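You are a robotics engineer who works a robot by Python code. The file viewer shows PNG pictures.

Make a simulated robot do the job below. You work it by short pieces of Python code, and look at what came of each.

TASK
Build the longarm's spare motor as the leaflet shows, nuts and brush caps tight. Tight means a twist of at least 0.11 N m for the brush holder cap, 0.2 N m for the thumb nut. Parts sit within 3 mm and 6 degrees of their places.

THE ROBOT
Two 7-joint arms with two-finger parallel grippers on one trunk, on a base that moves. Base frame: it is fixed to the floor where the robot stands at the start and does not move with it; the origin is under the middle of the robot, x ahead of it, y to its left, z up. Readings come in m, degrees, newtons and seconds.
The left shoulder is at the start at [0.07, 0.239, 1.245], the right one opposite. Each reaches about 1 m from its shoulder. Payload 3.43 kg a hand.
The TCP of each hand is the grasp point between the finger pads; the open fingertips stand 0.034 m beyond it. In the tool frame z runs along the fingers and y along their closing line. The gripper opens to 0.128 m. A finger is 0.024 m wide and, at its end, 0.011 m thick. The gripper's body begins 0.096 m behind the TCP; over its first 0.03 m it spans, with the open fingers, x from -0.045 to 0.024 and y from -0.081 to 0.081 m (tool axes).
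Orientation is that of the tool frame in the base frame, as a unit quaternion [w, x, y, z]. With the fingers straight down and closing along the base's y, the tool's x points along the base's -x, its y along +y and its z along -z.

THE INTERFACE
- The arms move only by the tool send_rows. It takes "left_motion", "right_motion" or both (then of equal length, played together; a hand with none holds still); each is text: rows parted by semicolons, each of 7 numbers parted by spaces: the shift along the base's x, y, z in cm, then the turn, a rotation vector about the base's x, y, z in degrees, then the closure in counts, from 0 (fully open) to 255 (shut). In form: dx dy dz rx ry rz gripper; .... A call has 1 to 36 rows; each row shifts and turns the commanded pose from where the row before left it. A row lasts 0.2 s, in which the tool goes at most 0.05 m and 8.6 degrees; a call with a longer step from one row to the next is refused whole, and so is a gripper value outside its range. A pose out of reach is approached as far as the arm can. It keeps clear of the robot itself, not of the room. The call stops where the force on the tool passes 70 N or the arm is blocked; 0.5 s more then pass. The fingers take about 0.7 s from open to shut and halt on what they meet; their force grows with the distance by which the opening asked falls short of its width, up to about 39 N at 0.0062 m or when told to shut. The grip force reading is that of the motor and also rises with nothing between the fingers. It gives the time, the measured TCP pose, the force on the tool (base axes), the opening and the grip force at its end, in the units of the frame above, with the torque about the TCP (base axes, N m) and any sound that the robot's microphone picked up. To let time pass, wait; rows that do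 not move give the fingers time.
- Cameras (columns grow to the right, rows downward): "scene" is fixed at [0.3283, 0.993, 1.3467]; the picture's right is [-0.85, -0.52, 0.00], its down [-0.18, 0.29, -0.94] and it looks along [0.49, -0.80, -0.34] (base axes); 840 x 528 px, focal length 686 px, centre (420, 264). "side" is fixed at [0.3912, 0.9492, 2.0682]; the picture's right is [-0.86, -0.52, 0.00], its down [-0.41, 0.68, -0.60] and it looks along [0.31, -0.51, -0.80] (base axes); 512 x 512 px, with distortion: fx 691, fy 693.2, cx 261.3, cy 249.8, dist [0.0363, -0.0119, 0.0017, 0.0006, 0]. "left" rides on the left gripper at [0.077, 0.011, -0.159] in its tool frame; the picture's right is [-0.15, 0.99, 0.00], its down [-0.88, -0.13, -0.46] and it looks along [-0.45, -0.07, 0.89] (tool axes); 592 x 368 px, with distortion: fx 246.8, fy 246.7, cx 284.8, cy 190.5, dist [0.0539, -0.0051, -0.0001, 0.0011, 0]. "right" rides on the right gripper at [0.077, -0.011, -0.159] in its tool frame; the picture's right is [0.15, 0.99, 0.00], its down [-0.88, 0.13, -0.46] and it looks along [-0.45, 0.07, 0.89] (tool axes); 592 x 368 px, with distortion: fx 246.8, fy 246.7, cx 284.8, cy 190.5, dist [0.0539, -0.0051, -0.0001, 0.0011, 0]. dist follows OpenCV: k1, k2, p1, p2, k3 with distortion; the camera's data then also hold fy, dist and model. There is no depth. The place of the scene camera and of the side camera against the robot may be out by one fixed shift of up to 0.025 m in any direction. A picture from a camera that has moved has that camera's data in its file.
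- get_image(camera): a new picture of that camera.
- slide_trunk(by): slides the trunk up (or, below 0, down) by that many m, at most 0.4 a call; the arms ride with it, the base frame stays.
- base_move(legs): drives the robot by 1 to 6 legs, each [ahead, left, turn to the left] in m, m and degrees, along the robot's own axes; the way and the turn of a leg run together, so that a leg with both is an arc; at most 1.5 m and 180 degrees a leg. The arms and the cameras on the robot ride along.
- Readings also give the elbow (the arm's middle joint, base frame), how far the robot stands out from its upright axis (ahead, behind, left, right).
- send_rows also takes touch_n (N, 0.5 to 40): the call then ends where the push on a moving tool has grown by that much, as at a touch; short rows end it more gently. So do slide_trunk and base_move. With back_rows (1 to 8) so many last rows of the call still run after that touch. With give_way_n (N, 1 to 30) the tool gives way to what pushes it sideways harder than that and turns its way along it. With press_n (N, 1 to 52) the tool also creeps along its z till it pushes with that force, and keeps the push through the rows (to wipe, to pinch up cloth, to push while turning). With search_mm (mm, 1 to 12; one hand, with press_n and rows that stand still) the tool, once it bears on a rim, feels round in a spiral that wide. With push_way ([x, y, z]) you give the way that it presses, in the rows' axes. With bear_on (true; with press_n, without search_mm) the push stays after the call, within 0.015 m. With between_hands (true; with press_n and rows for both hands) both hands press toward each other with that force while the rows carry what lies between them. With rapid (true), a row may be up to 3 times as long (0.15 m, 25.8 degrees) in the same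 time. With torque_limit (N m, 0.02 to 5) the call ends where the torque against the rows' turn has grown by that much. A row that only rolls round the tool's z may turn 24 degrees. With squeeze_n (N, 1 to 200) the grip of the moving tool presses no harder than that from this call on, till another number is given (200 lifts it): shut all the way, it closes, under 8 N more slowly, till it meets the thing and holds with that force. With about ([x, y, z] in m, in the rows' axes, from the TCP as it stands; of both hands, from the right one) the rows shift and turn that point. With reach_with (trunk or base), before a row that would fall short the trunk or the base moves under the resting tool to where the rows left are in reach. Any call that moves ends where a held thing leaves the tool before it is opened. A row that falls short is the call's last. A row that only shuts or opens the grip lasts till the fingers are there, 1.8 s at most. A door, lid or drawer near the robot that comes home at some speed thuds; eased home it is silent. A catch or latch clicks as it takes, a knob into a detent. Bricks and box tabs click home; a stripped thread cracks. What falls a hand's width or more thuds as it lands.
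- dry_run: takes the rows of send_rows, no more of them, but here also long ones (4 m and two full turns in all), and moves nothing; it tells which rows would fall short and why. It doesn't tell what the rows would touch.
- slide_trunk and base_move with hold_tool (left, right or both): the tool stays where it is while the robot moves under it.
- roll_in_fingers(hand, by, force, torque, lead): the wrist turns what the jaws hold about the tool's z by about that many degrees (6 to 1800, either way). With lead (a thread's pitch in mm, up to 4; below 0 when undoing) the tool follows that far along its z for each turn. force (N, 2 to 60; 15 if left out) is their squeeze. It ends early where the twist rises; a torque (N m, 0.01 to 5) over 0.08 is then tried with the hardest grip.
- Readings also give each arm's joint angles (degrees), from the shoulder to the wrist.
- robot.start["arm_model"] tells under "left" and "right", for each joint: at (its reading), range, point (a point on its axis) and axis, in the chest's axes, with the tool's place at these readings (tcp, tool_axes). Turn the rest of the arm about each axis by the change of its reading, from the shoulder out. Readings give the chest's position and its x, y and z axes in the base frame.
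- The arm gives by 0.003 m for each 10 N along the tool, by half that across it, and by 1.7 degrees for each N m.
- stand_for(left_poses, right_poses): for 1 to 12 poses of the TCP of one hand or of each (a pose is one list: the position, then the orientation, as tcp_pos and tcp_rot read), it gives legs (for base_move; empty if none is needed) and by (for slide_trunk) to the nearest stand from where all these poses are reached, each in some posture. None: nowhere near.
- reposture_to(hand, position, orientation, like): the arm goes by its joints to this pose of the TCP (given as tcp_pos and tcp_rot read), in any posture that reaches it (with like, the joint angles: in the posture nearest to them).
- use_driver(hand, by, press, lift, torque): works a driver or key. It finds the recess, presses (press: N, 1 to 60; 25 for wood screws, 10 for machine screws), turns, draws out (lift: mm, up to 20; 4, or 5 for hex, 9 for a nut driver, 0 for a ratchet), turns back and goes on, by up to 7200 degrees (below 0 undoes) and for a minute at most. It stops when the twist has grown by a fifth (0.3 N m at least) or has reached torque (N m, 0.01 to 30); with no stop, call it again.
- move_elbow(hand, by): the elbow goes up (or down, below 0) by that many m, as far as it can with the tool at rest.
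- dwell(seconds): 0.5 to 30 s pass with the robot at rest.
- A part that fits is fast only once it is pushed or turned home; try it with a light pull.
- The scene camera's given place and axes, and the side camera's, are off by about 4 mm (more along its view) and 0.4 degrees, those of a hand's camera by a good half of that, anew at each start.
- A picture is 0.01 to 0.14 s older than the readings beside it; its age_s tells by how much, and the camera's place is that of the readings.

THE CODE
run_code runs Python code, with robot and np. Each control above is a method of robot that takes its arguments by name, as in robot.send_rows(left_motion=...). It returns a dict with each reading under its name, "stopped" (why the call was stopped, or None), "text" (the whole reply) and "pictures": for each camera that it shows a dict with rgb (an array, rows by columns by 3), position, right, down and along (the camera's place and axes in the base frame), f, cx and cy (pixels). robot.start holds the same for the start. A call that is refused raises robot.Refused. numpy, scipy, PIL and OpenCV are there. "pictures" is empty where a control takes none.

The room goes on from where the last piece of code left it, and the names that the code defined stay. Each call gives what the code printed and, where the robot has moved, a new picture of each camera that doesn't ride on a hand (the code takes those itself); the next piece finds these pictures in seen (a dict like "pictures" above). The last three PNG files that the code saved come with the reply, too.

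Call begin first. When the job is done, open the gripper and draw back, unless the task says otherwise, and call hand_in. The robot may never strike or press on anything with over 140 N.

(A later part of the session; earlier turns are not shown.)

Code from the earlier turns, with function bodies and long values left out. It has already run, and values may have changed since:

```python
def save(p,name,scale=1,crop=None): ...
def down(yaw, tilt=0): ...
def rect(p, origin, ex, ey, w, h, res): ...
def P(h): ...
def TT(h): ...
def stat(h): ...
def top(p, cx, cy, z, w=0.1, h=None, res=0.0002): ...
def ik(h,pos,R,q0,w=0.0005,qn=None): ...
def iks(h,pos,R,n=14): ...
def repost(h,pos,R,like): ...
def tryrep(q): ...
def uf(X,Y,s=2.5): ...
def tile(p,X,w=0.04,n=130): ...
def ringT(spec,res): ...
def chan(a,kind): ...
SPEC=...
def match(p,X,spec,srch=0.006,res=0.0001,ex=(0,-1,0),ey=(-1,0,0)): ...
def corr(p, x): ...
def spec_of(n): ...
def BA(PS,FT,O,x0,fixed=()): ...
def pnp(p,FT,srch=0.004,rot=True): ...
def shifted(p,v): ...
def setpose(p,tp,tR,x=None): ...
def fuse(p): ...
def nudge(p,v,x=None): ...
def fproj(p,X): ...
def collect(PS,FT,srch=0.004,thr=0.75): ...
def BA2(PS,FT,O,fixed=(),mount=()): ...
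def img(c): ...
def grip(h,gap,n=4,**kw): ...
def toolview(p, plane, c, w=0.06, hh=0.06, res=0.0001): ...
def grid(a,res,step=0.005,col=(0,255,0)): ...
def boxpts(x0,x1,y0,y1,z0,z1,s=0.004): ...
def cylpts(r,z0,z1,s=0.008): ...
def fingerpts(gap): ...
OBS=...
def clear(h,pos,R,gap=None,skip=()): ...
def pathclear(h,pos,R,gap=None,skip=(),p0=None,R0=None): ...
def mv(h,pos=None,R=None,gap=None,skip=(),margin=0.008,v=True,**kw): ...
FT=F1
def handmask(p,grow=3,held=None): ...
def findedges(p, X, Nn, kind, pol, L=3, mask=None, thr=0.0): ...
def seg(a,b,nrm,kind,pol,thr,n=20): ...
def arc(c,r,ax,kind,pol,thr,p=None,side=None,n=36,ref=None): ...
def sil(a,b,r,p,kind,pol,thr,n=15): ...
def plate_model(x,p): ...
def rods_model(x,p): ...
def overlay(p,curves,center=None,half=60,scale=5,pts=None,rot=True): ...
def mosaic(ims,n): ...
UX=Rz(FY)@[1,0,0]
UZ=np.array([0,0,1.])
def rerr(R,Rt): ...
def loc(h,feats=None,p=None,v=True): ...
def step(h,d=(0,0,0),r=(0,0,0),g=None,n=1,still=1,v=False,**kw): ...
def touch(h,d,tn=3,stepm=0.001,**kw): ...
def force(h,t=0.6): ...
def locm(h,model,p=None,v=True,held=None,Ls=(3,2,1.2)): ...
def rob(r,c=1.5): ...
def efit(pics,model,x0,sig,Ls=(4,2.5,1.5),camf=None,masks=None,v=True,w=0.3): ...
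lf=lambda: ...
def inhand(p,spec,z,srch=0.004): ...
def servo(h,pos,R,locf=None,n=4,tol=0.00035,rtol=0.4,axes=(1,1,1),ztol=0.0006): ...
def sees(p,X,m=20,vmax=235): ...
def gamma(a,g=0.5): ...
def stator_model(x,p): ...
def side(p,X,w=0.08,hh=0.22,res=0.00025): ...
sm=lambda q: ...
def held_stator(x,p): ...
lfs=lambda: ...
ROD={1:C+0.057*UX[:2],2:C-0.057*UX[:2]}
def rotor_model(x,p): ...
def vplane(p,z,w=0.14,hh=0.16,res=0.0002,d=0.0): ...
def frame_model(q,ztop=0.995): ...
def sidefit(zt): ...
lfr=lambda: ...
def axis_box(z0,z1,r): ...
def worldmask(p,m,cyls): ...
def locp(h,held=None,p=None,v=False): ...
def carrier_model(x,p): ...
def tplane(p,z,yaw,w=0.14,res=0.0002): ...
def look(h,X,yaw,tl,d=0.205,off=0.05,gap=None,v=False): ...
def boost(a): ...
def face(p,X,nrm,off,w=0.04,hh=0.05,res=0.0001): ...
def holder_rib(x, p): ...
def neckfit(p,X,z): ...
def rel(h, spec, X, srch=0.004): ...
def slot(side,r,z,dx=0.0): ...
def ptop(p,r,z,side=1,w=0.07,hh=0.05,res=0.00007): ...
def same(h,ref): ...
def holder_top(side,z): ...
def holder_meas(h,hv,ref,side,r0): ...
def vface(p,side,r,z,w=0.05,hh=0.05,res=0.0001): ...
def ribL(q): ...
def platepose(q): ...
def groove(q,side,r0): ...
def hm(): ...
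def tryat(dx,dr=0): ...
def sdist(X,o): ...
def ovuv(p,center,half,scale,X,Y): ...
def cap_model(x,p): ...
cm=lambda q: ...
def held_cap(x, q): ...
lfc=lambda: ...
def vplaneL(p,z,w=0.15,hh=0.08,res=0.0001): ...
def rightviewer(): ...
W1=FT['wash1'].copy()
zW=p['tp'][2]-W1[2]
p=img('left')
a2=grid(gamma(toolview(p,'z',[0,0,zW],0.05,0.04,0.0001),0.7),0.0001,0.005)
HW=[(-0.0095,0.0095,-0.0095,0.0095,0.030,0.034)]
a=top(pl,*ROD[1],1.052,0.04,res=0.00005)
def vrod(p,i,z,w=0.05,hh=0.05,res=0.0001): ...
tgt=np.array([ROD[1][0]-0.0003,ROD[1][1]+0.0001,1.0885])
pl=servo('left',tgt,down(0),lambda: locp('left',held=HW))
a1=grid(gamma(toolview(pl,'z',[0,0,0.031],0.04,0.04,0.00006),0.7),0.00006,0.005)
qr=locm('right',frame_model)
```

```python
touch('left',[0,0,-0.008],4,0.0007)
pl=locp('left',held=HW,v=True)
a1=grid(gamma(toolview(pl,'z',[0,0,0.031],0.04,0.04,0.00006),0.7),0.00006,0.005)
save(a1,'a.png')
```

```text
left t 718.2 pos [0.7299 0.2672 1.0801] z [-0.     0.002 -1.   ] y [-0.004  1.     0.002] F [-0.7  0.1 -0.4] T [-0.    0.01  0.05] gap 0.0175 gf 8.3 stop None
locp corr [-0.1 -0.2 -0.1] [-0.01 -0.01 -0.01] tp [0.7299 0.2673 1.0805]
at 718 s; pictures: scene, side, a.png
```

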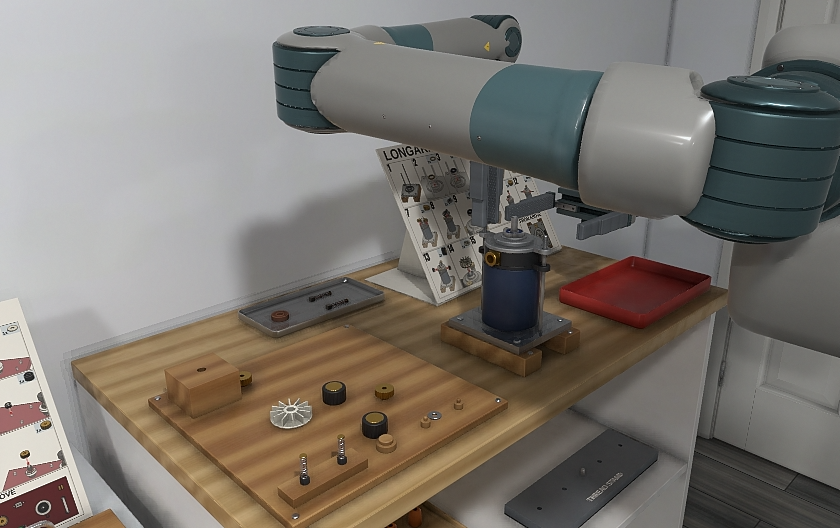

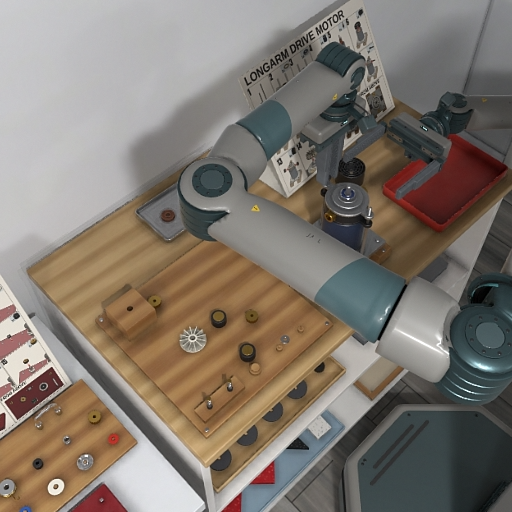

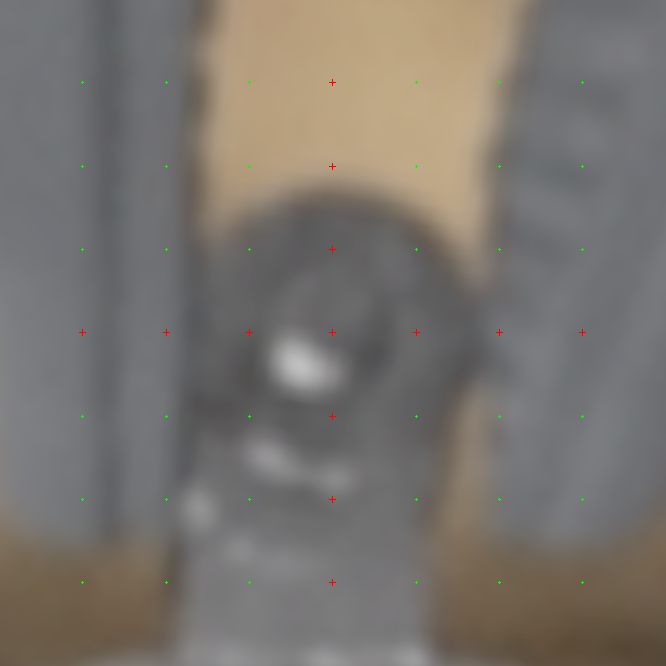

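```python
touch('left',[-0.0002,0.0003,-0.0125],4,0.0007)
print(force('left'))
grip('left',0.028,n=4)
step('left',[0,0,0.03],n=3); step('left',[0.012,0,0.0],n=1)
pl=locp('left',v=True); qr=locm('right',frame_model)
a=top(pl,*ROD[1],1.036,0.04,res=0.00006); save(grid(gamma(a,0.8),0.00006,0.005),'a.png')
save(grid(vrod(qr,1,1.04,0.05,0.05,0.00007),0.00007,0.005),'b.png')
```

```text
left t 722.2 pos [0.7305 0.2678 1.0686] z [-0.     0.002 -1.   ] y [-0.004  1.     0.002] F [-0.7  0.2 -0.5] T [0.01 0.   0.01] gap 0.0175 gf 7.8 stop None
(array([0.4854, 0.5333, 0.7   ]), array([ 0.0097,  0.0024, -0.04  ]))
locp corr [-0.7  0.1 -0. ] [ 0.01  0.03 -0.04] tp [0.742  0.2683 1.0981]
locm corr [-0.5 -0.1 -0. ] [ 0.01  0.03 -0.02] tp [0.6702 0.167  1.0459]
at 726 s; pictures: scene, side, a.png, b.png
```

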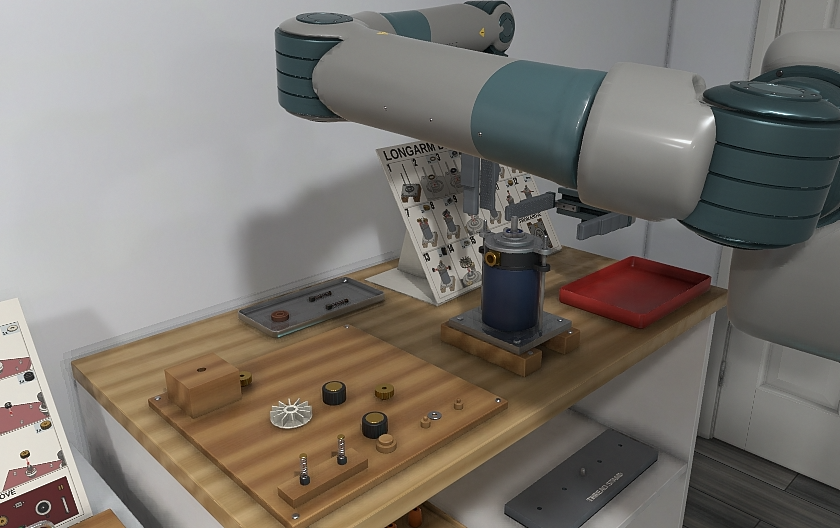

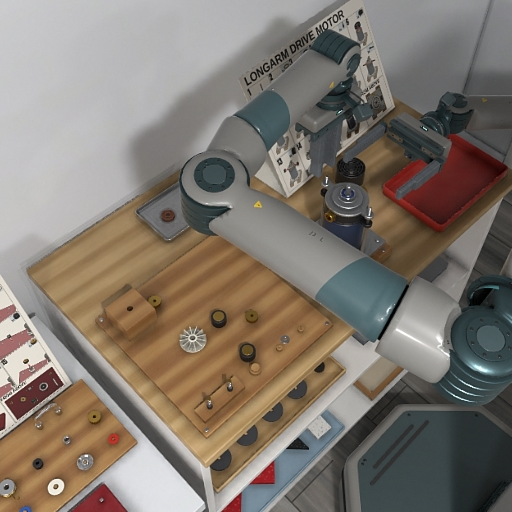

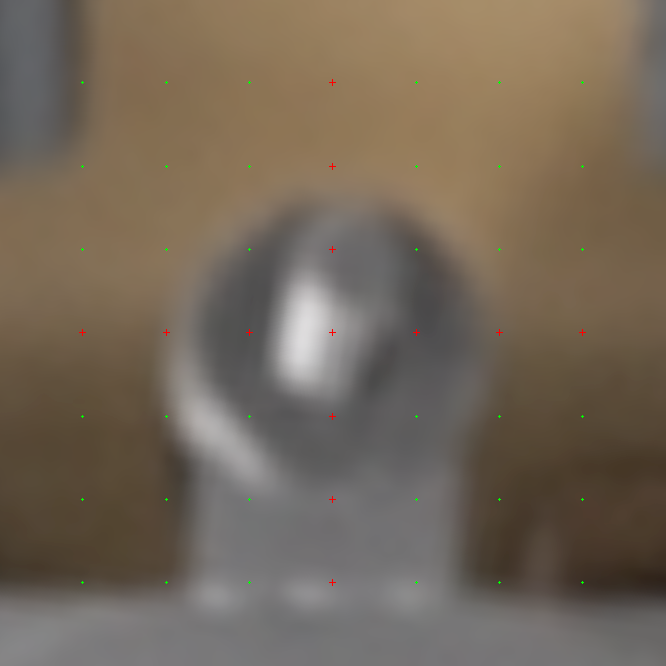

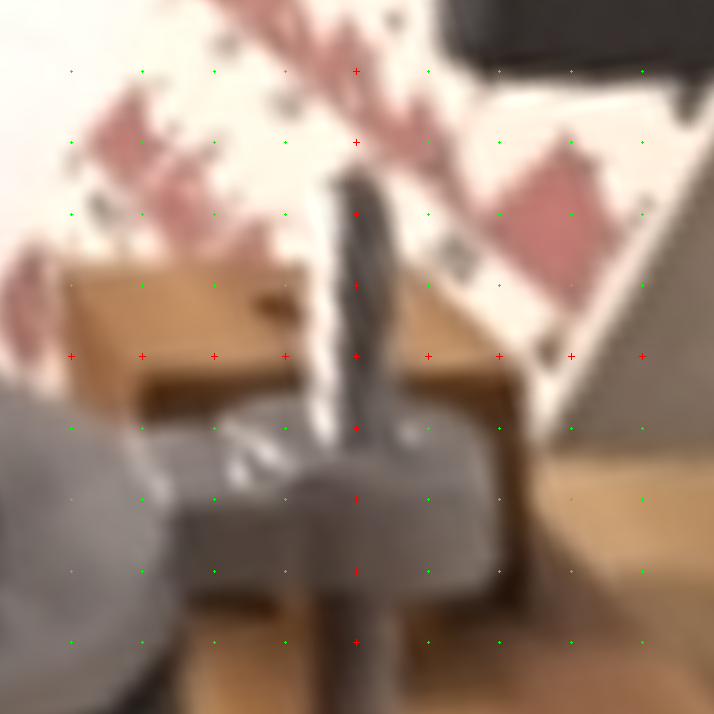

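```python
W2=FT['wash2'].copy()
mv('left',[0.73,0.33,1.13],down(0),v=False)
mv('left',[0.64,0.48,1.08],down(60),gap=0.026,v=False)
mv('left',[W2[0],W2[1],0.935],down(111),v=False)
p=loc('left')
step('left',np.array([W2[0],W2[1],0.912])-p['tp'],n=3,still=2)
p=servo('left',[W2[0],W2[1],0.911],down(111),n=3)
z_=p['tp'][2]-W2[2]; o=inhand(p,SPEC['wash'],z_); print(p['tp'],force('left'))
save(grid(gamma(toolview(p,'z',[0,0,z_],0.07,0.07,0.0001),0.7),0.0001,0.005),'a.png')
```

```text
loc ['cap1', 'nut1', 'wash2', 'fan'] corr [-0.6 -0.  -0.5] tp [0.5987 0.5173 0.9357] res 0.11
 servo 0 err mm [ 0.7  -0.54 -0.2 ] deg [-0.05 -0.31 -0.01]
 servo 3 err mm [-0.05  0.56  0.29] deg [ 0.19  0.02 -0.11]
in hand [-0.7  -0.   37.14] 0.96
[0.5981 0.5158 0.9107] (array([ 0.0239, -0.5093,  0.5   ]), array([-0.0073, -0.0121,  0.    ]))
at 736 s; pictures: scene, side, a.png
```

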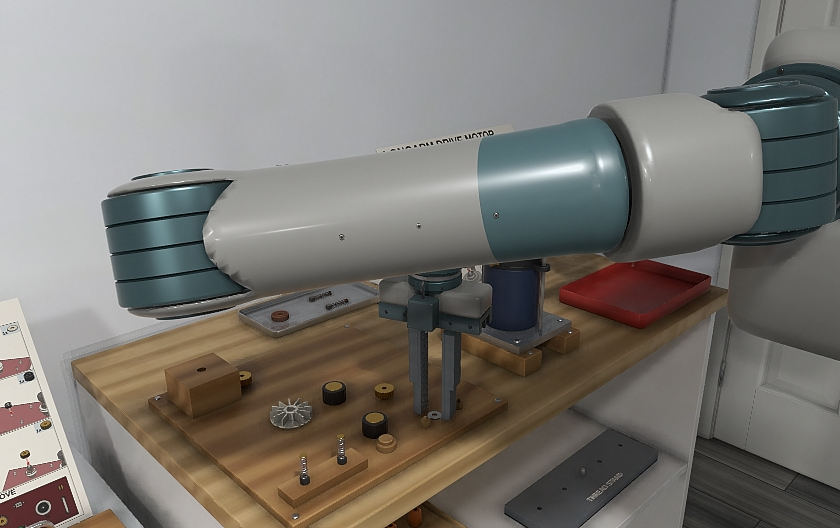

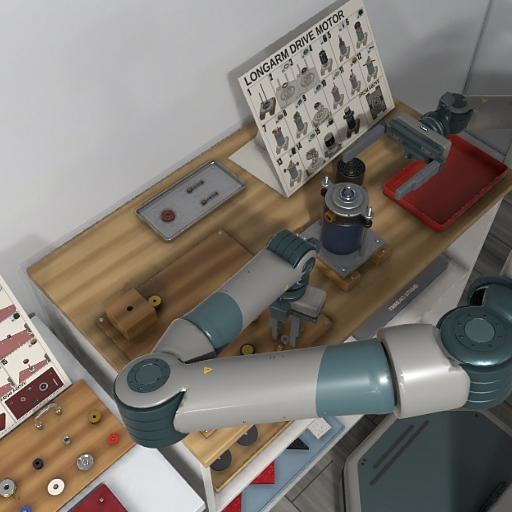

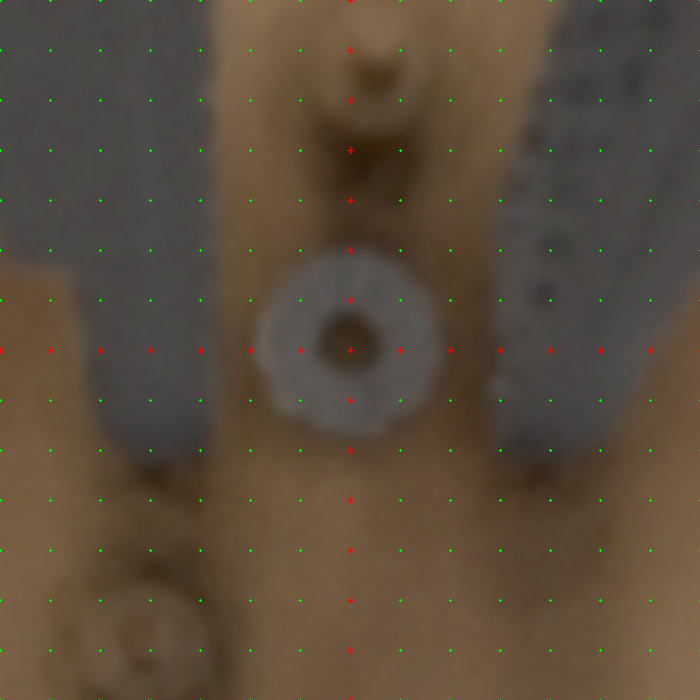

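```python
touch('left',[0,0,-0.008],4,0.0004)
print(force('left'))
step('left',[0,0,-0.0004],still=2); print(force('left'))
p=loc('left'); 
grip('left',0,n=8,squeeze_n=7); stat('left')
zW2=0.032
p=img('left'); o=inhand(p,SPEC['wash'],zW2)
a1=grid(gamma(toolview(p,'z',[0,0,zW2],0.05,0.04,0.0001),0.7),0.0001,0.005)
step('left',[0,0,0.005],n=4); step('left',[0,0,0.025],n=2); stat('left')
p=img('left'); o=inhand(p,SPEC['wash'],zW2)
a2=grid(gamma(toolview(p,'z',[0,0,zW2],0.05,0.04,0.0001),0.7),0.0001,0.005)
save(mosaic([a1,a2],2),'a.png')
```

```text
>> stopped in row 19 (left hand): the force on the tool changed by as much as was asked; the commanded pose now lies on the row's line, as far along as the tool got
left t 740.2 pos [0.5989 0.5167 0.9063] z [ 0.001 -0.003 -1.   ] y [-0.934 -0.358  0.   ] F [0.8 0.3 0.4] T [ 0.    0.   -0.03] gap 0.0261 gf 0.1 stop stopped in row 19 (left hand): the force on the tool changed by as much as was asked; the commanded pose now lies on the row's line, as far along as the tool got
(array([0.1217, 0.7518, 0.3   ]), array([ 0.0145, -0.017 , -0.03  ]))
(array([-0.3647, -1.4307,  1.6   ]), array([-0.0461, -0.0218,  0.02  ]))
loc ['cap1', 'nut1', 'wash2'] corr [-0.6 -0.3 -0.9] tp [0.5983 0.5164 0.9057] res 0.1
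left t 744.5 pos [0.5991 0.5168 0.9061] z [-0.004  0.    -1.   ] y [-0.934 -0.357  0.004] F [-1.5 -3.   2.8] T [-0.04 -0.02 -0.04] gap 0.0173 gf 8.0 stop None
in hand [ 0.  -0.3 32. ] 0.51
left t 746.5 pos [0.5991 0.5146 0.935 ] z [-0.003 -0.001 -1.   ] y [-0.933 -0.359  0.003] F [-0.5 -0.8  0.5] T [ 0.03 -0.01 -0.02] gap 0.0173 gf 8.2 stop None
in hand [-0.2  0.2 32. ] 0.64
at 747 s; pictures: scene, side, a.png
```

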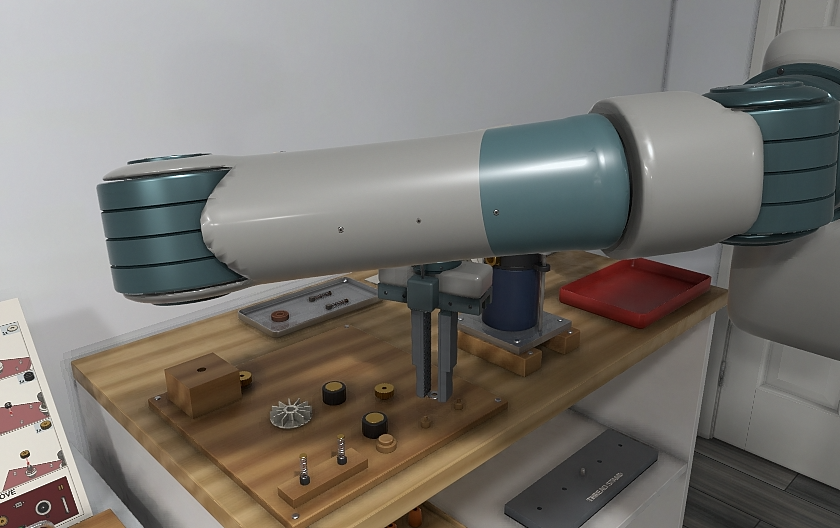

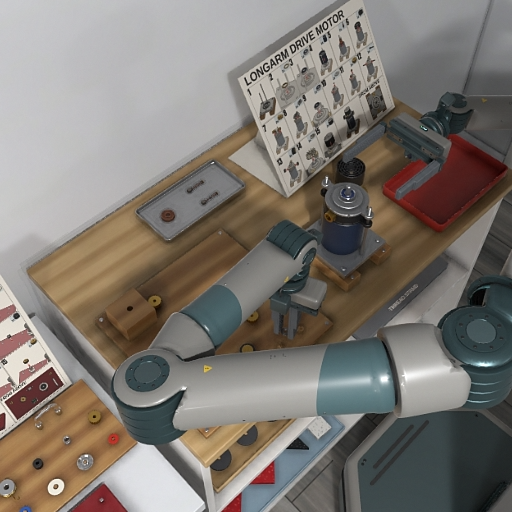

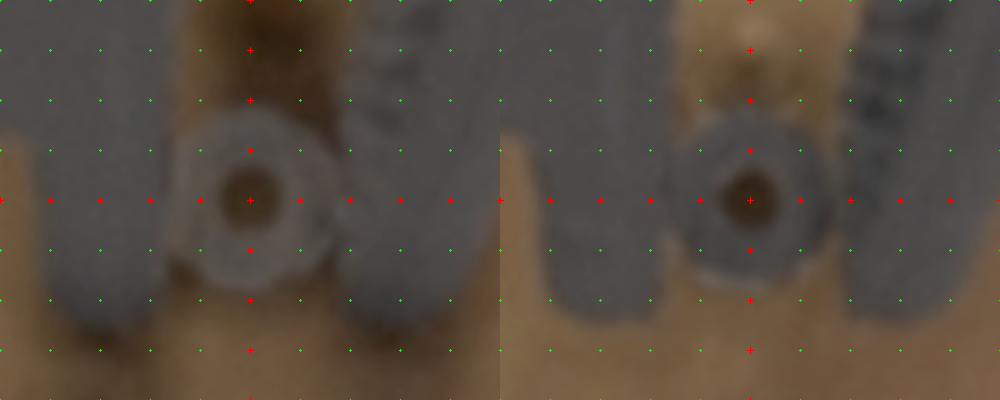

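```python
FT.pop('wash2')
mv('left',[0.62,0.48,1.08],down(60),v=False)
mv('left',[0.62,0.36,1.13],down(0),v=False)
mv('left',[ROD[2][0]+0.012,ROD[2][1],1.10],down(0))
pl=locp('left',held=HW,v=True); qr=locm('right',frame_model)
a=top(pl,*ROD[2],1.0525,0.04,res=0.00005); save(grid(gamma(a,0.8),0.00005,0.005),'a.png')
save(grid(vrod(qr,2,1.05,0.05,0.05,0.00007),0.00007,0.005),'b.png')
o=inhand(pl,SPEC['wash'],zW2)
```

```text
left t 751.8 pos [0.6274 0.2696 1.1004] z [ 0.004  0.002 -1.   ] y [0.006 1.    0.002] F [ 0.9  0.8 -0.5] T [-0.   -0.03  0.  ] gap 0.0173 gf 8.7 stop None
locp corr [ 1.3  0.1 -0.3] [ 0.02 -0.05 -0.03] tp [0.6289 0.2703 1.1008]
locm corr [-0.4 -0.1  0. ] [ 0.    0.04 -0.02] tp [0.6702 0.1674 1.0462]
Traceback (most recent call last):
  File "code121", line 8, in <module>
    o=inhand(pl,SPEC['wash'],zW2)
  File "code42", line 12, in inhand
    Y,s=match(p,p['tp']+p['tR'][:,2]*z,spec,srch,ex=-p['tR'][:,1],ey=p['tR'][:,0]); o=p['tR'].T@(Y-p['tp']); print('in hand',(o*1000).round(2),round(s,2)); return o
                                                                                                 ~^~~~~~~~
TypeError: unsupported operand type(s) for -: 'NoneType' and 'float'
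at 752 s; pictures: scene, side, a.png, b.png
```

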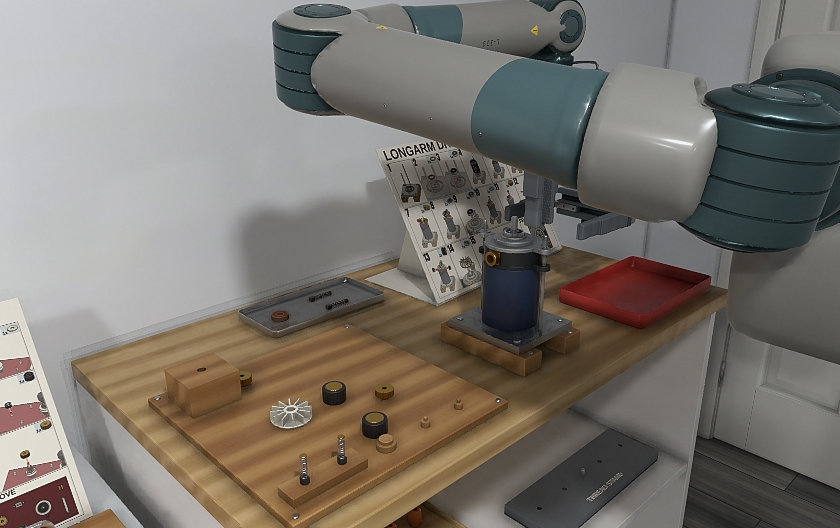

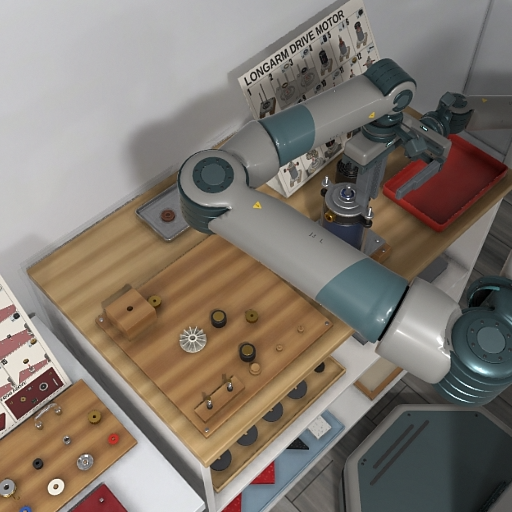

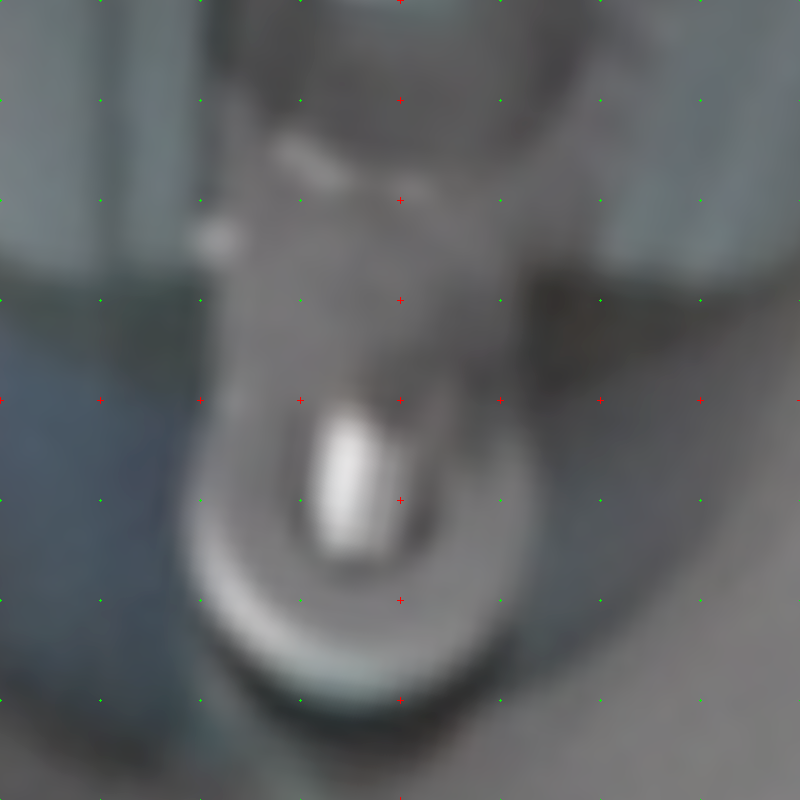

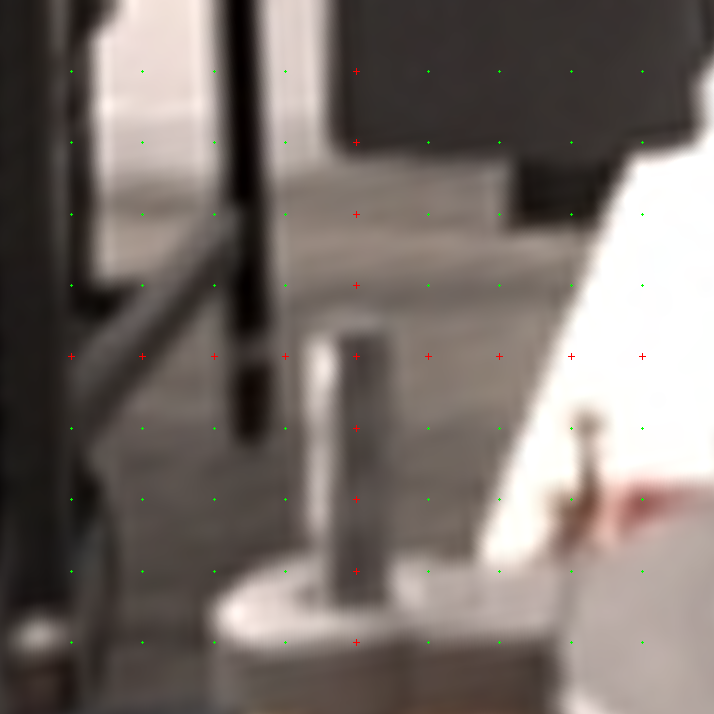

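```python
tgt=np.array([ROD[2][0]+0.0002,ROD[2][1]+0.0005,1.0885])
step('left',tgt-pl['tp'],n=2,still=2)
pl=servo('left',tgt,down(0),lambda: locp('left',held=HW))
a1=grid(boost(toolview(pl,'z',[0,0,0.032],0.04,0.04,0.00006)),0.00006,0.005)
qr=locm('right',frame_model)
save(a1,'a.png'); save(grid(vrod(qr,2,1.05,0.05,0.05,0.00007),0.00007,0.005),'b.png'); print(pl['tp'],P('left'))
```

```text
servo 0 err mm [-0.15  0.92  0.49] deg [-0.13  0.15  0.46]
 servo 2 err mm [0.02 0.34 0.48] deg [-0.14  0.1  -0.05]
locm corr [-0.5 -0.1 -0. ] [ 0.    0.03 -0.02] tp [0.6703 0.167  1.046 ]
[0.6159 0.2695 1.088 ] [0.6155 0.2692 1.0884]
at 754 s; pictures: scene, side, a.png, b.png
```

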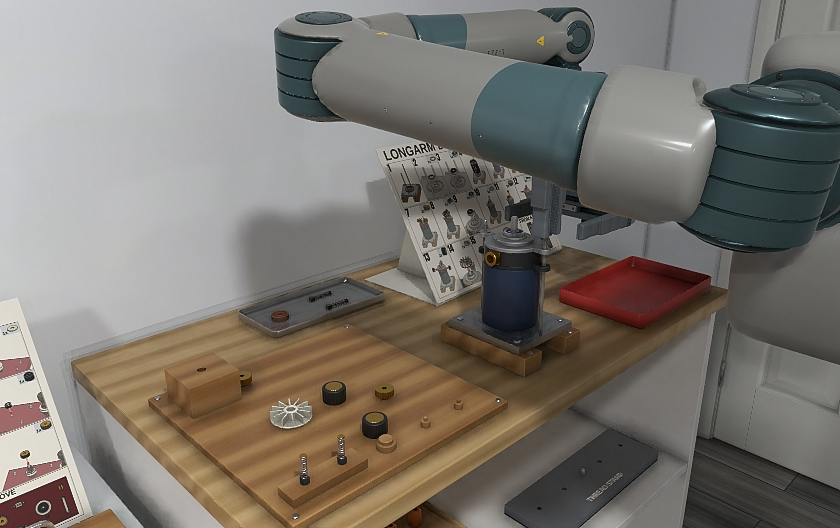

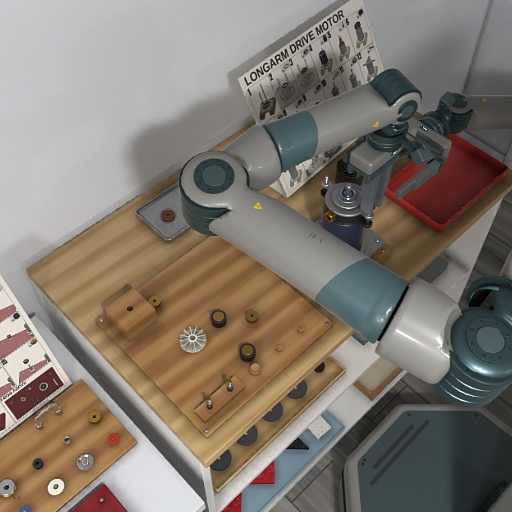

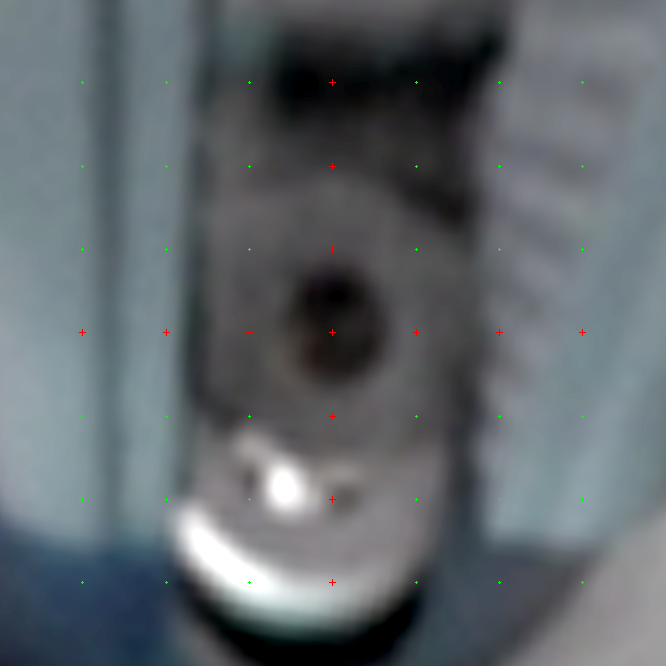

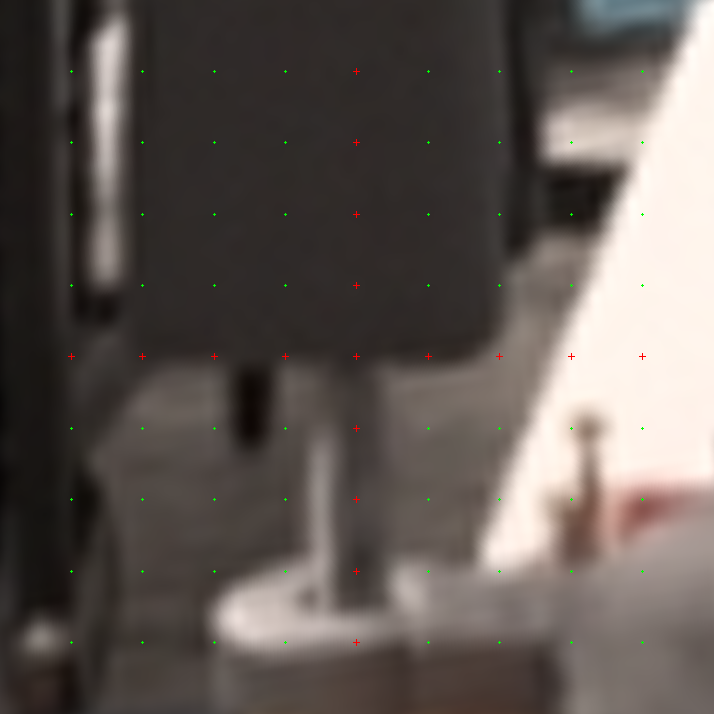

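```python
touch('left',[0,0.0002,-0.008],4,0.0007)
pl=locp('left',held=HW,v=True)
a1=grid(boost(toolview(pl,'z',[0,0,0.032],0.04,0.04,0.00006)),0.00006,0.005)
save(a1,'a.png')
```

```text
left t 757.6 pos [0.6156 0.2693 1.0803] z [ 0.002  0.    -1.   ] y [-0.002  1.     0.   ] F [ 0.4 -0.7 -0.2] T [ 0.   -0.01 -0.01] gap 0.0162 gf 4.6 stop None
locp corr [ 0.2 -0.2 -0.2] [ 0.    0.01 -0.07] tp [0.6158 0.27   1.0809]
at 758 s; pictures: scene, side, a.png
```

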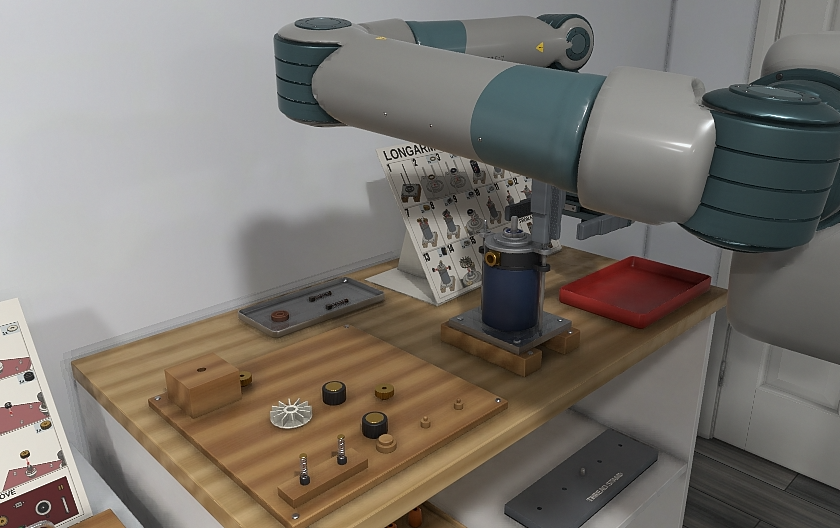

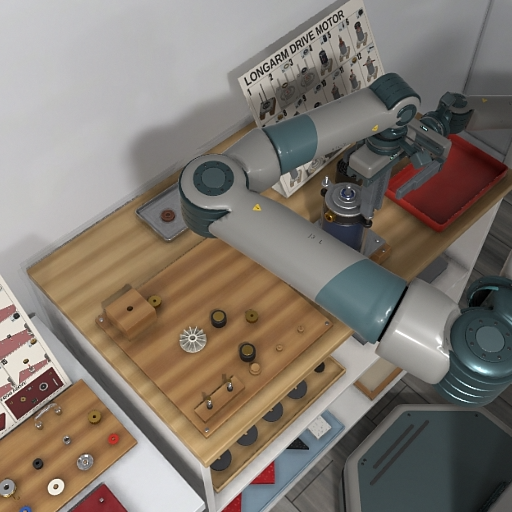

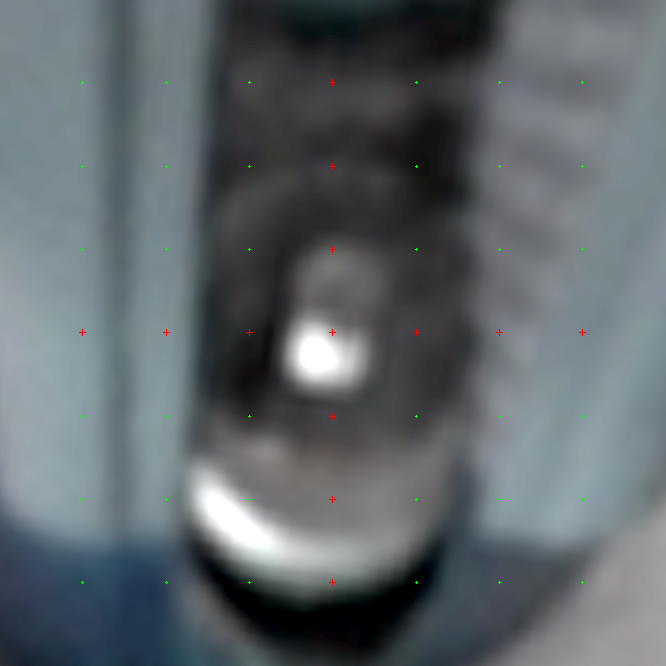

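```python
touch('left',[0,-0.0003,-0.0115],4,0.0007)
print(force('left'))
grip('left',0.028,n=4)
step('left',[0,0,0.03],n=3); step('left',[0.012,0,0.0],n=1)
pl=locp('left',v=True); qr=locm('right',frame_model)
a=top(pl,*ROD[2],1.036,0.04,res=0.00006); save(grid(boost(a),0.00006,0.005),'a.png')
save(grid(vplane(qr,1.04,0.15,0.05,0.0001),0.0001,0.005),'b.png')
```

```text
left t 761.6 pos [0.6149 0.2703 1.0679] z [ 0.002  0.002 -1.   ] y [-0.002  1.     0.002] F [-0.1 -1.9 -1.4] T [-0.04  0.    0.02] gap 0.0162 gf 4.7 stop None
(array([-0.1954, -2.1099, -1.4   ]), array([-0.0242,  0.0146,  0.01  ]))
locp corr [-0.2  0.2 -0.2] [ 0.01  0.02 -0.  ] tp [0.6259 0.2708 1.0992]
locm corr [-0.4 -0.2  0. ] [ 0.    0.06 -0.03] tp [0.6705 0.1669 1.046 ]
at 765 s; pictures: scene, side, a.png, b.png
```

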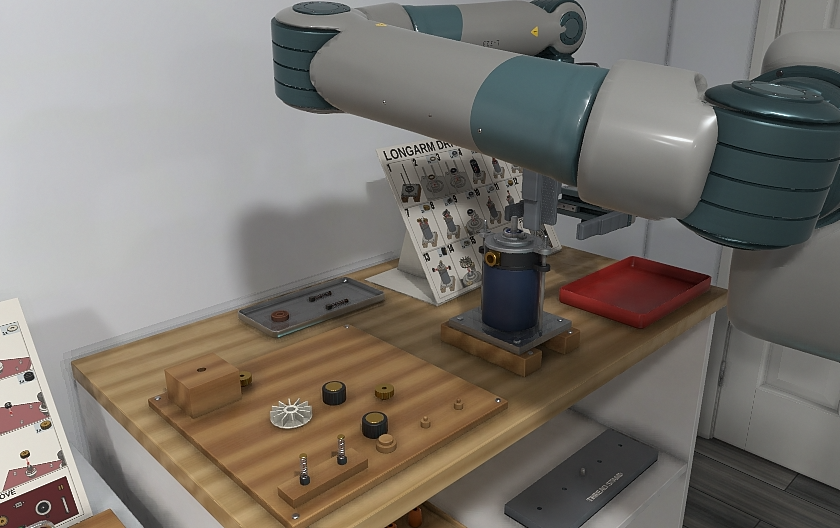

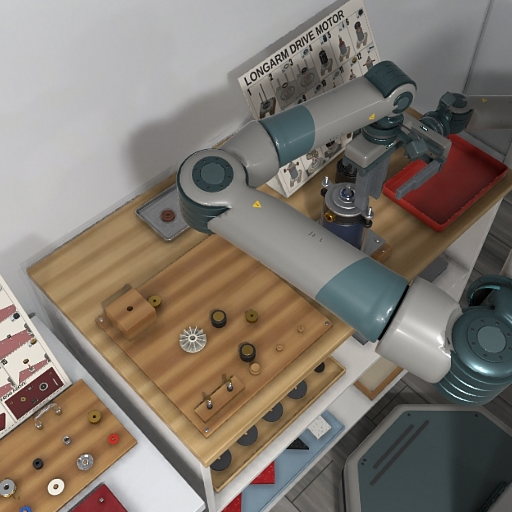

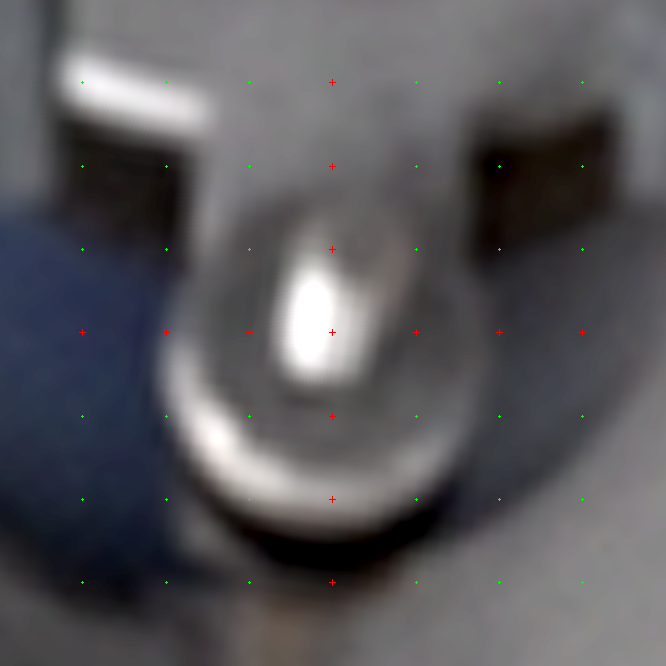

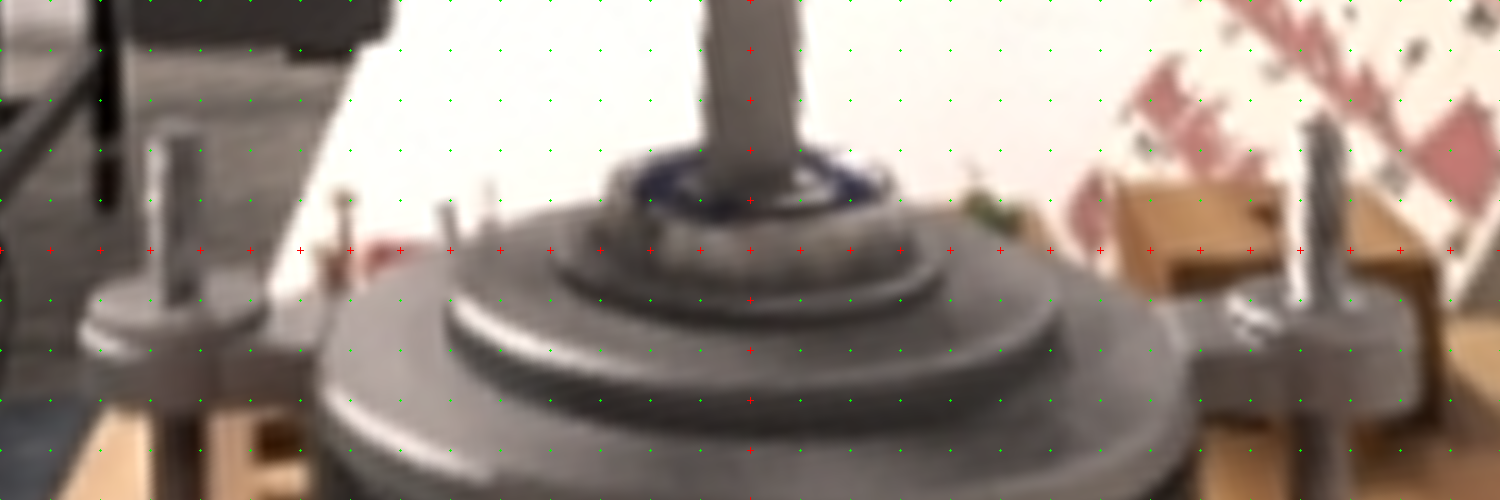

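```python
OBS['ear1']=('c',*ROD[1],0.0095,1.037); OBS['ear2']=('c',*ROD[2],0.0095,1.037)
mv('left',[0.63,0.34,1.13],down(0),gap=0.04,v=False)
mv('left',[0.67,0.50,1.08],down(45),v=False)
N1=FT['nut1'].copy()
p1=look('left',N1,0,0,d=0.225,off=0.03,v=True); stat('left')
save(seen['scene'],'s.png',6,(340,360,430,420))
a=top(p1,N1[0],N1[1],N1[2],0.04,res=0.00006); save(grid(gamma(a,0.7),0.00006,0.005),'a.png')
```

```text
loc ['cap1', 'cap2', 'nut1', 'fan'] corr [ 0.9  0.1 -0.3] tp [0.7086 0.5271 0.9511] res 0.36
left t 771.1 pos [0.7076 0.5267 0.9511] z [-0.006  0.003 -1.   ] y [-0.004  1.     0.003] F [-0.4 -0.1  0.2] T [ 0.   -0.01  0.01] gap 0.0403 gf 0.0 stop None
at 771 s; pictures: scene, side, s.png, a.png
```

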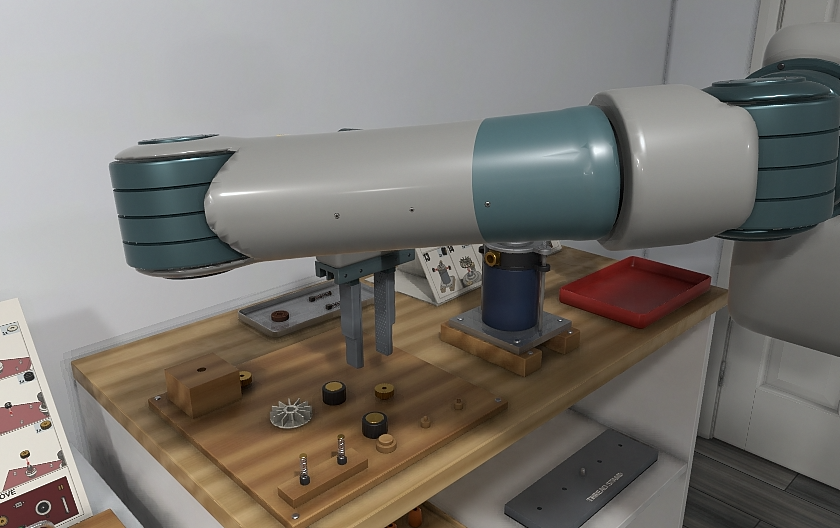

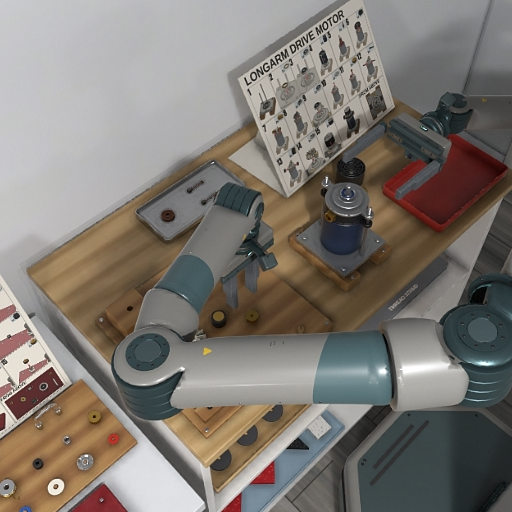

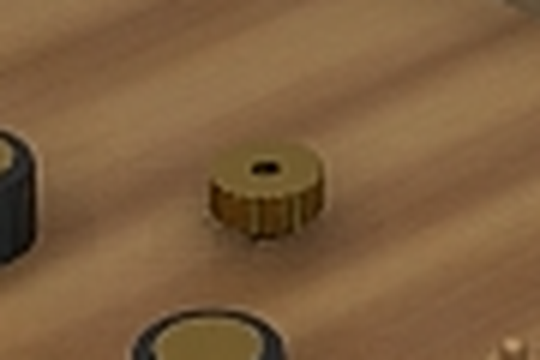

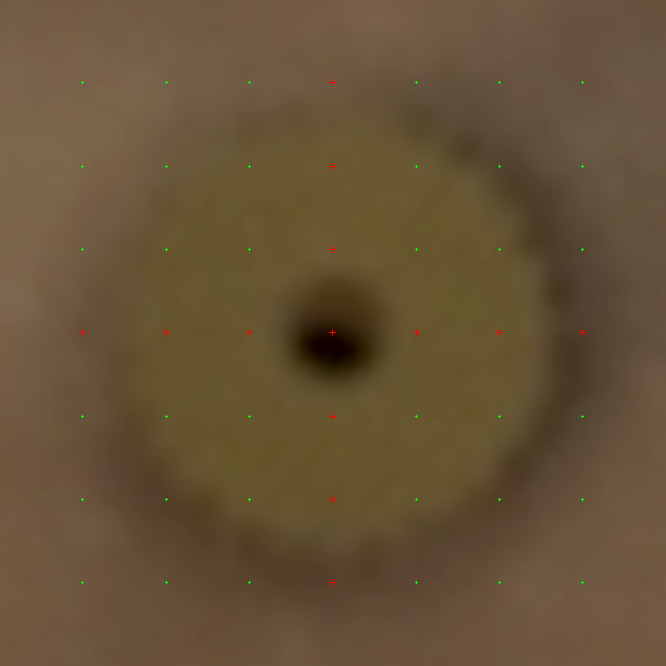

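```python
mv('left',[N1[0],N1[1],0.93],down(0),gap=0.036,v=False,skip=('nut1',))
p=loc('left')
step('left',np.array([N1[0],N1[1],0.9125])-p['tp'],n=3,still=2)
p=servo('left',[N1[0],N1[1],0.9120],down(0),n=3)
zN=p['tp'][2]-N1[2]; o=inhand(p,SPEC['nut'],zN)
grip('left',0,n=6,squeeze_n=25); stat('left')
p=loc('left',feats={k:v for k,v in FT.items() if k!='nut1'}); zN=p['tp'][2]-N1[2]; o=inhand(p,SPEC['nut'],zN)
a1=grid(gamma(toolview(p,'z',[0,0,zN],0.05,0.04,0.0001),0.7),0.0001,0.005)
step('left',[0,0,0.005],n=3); step('left',[0,0,0.03],n=2); stat('left')
FT.pop('nut1'); OBS.pop('nut1')
p=img('left'); oN=inhand(p,SPEC['nut'],zN)
a2=grid(gamma(toolview(p,'z',[0,0,zN],0.05,0.04,0.0001),0.7),0.0001,0.005)
save(mosaic([a1,a2],2),'a.png')
```

```text
loc ['cap2', 'nut1', 'fan'] corr [-0.5 -0.2  0.4] tp [0.6774 0.5303 0.9304] res 0.24
 servo 0 err mm [-0.22 -0.93 -0.8 ] deg [-0.09  0.25  0.15]
 servo 3 err mm [ 0.25 -0.47  0.34] deg [-0.02 -0.04  0.01]
in hand [-0.1  -0.5  25.49] 0.86
left t 777.4 pos [0.6769 0.5306 0.9114] z [-0.002 -0.    -1.   ] y [ 0.002  1.    -0.   ] F [-0.6 -0.2 -0.1] T [-0.    0.01  0.02] gap 0.0245 gf 21.4 stop None
loc ['cap1', 'cap2', 'fan'] corr [-0.4 -0.9  0.4] tp [0.6767 0.5304 0.9123] res 0.58
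in hand [-0.4  -0.   26.15] 0.81
left t 779.4 pos [0.6764 0.5292 0.9456] z [-0.002 -0.    -1.   ] y [ 0.002  1.    -0.   ] F [-0.   0.1 -0.8] T [-0.   -0.04  0.01] gap 0.0245 gf 21.6 stop None
in hand [-1.1  -0.1  26.15] 0.88
at 779 s; pictures: scene, side, a.png
```

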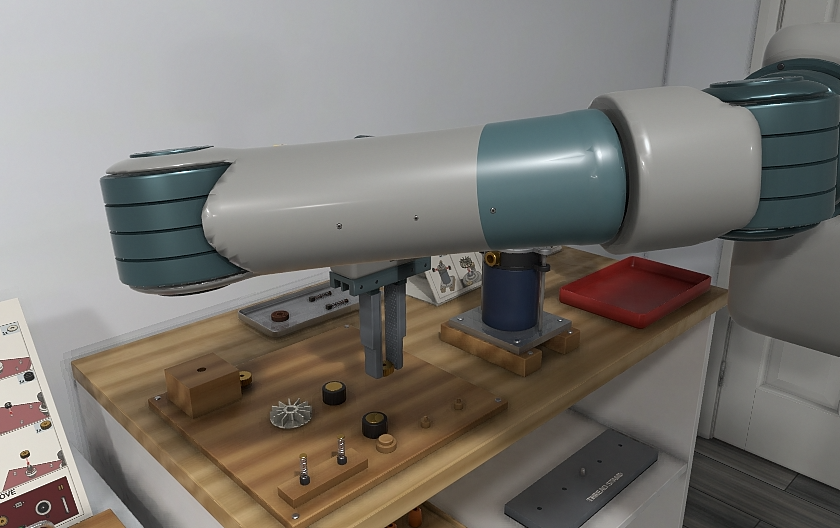

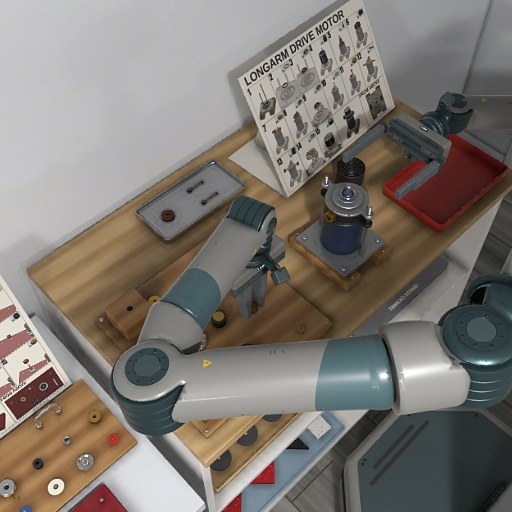

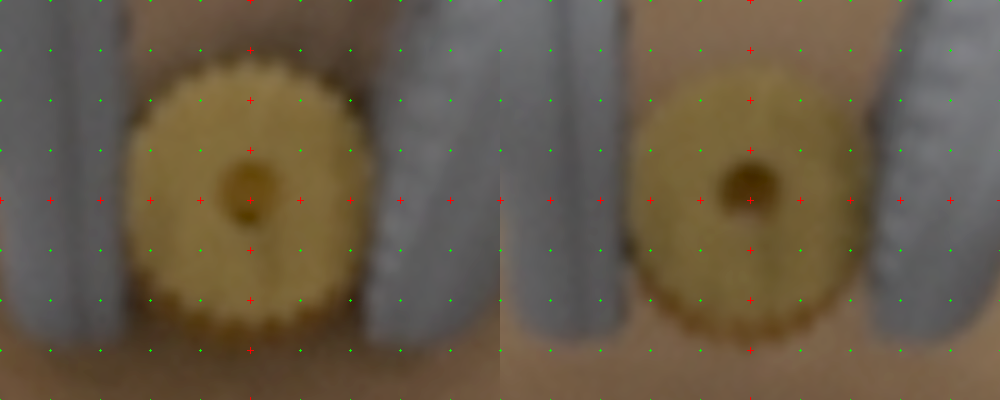

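```python
HN=[(-0.0135,0.0135,-0.0135,0.0135,0.025,0.041)]
mv('left',[0.69,0.48,1.10],down(0),v=False)
mv('left',[0.73,0.36,1.135],down(0),v=False)
mv('left',[ROD[1][0]-0.0006,ROD[1][1],1.11],down(0),v=False)
pl=locp('left',held=HN,v=True)
tgt=np.array([0.7297-0.0006,0.2679,1.100])
step('left',tgt-pl['tp'],n=2,still=2)
pl=servo('left',tgt,down(0),lambda: locp('left',held=HN))
a1=grid(gamma(toolview(pl,'z',[0,0,zN],0.04,0.05,0.00007),0.7),0.00007,0.005)
qr=locm('right',frame_model)
save(a1,'a.png'); save(grid(gamma(vrod(qr,1,1.055,0.05,0.05,0.00007),0.7),0.00007,0.005),'b.png'); print(pl['tp'],P('left'))
```

```text
locp corr [-0.3  0.2 -0.2] [ 0.01 -0.01  0.01] tp [0.7303 0.2674 1.1101]
 servo 0 err mm [-0.11  0.   -0.48] deg [ 0.22 -0.03 -0.06]
locm corr [-0.5  0.2 -0. ] [ 0.01  0.05 -0.02] tp [0.6704 0.167  1.0461]
[0.7292 0.2679 1.1005] [0.7292 0.2689 1.0998]
at 785 s; pictures: scene, side, a.png, b.png
```

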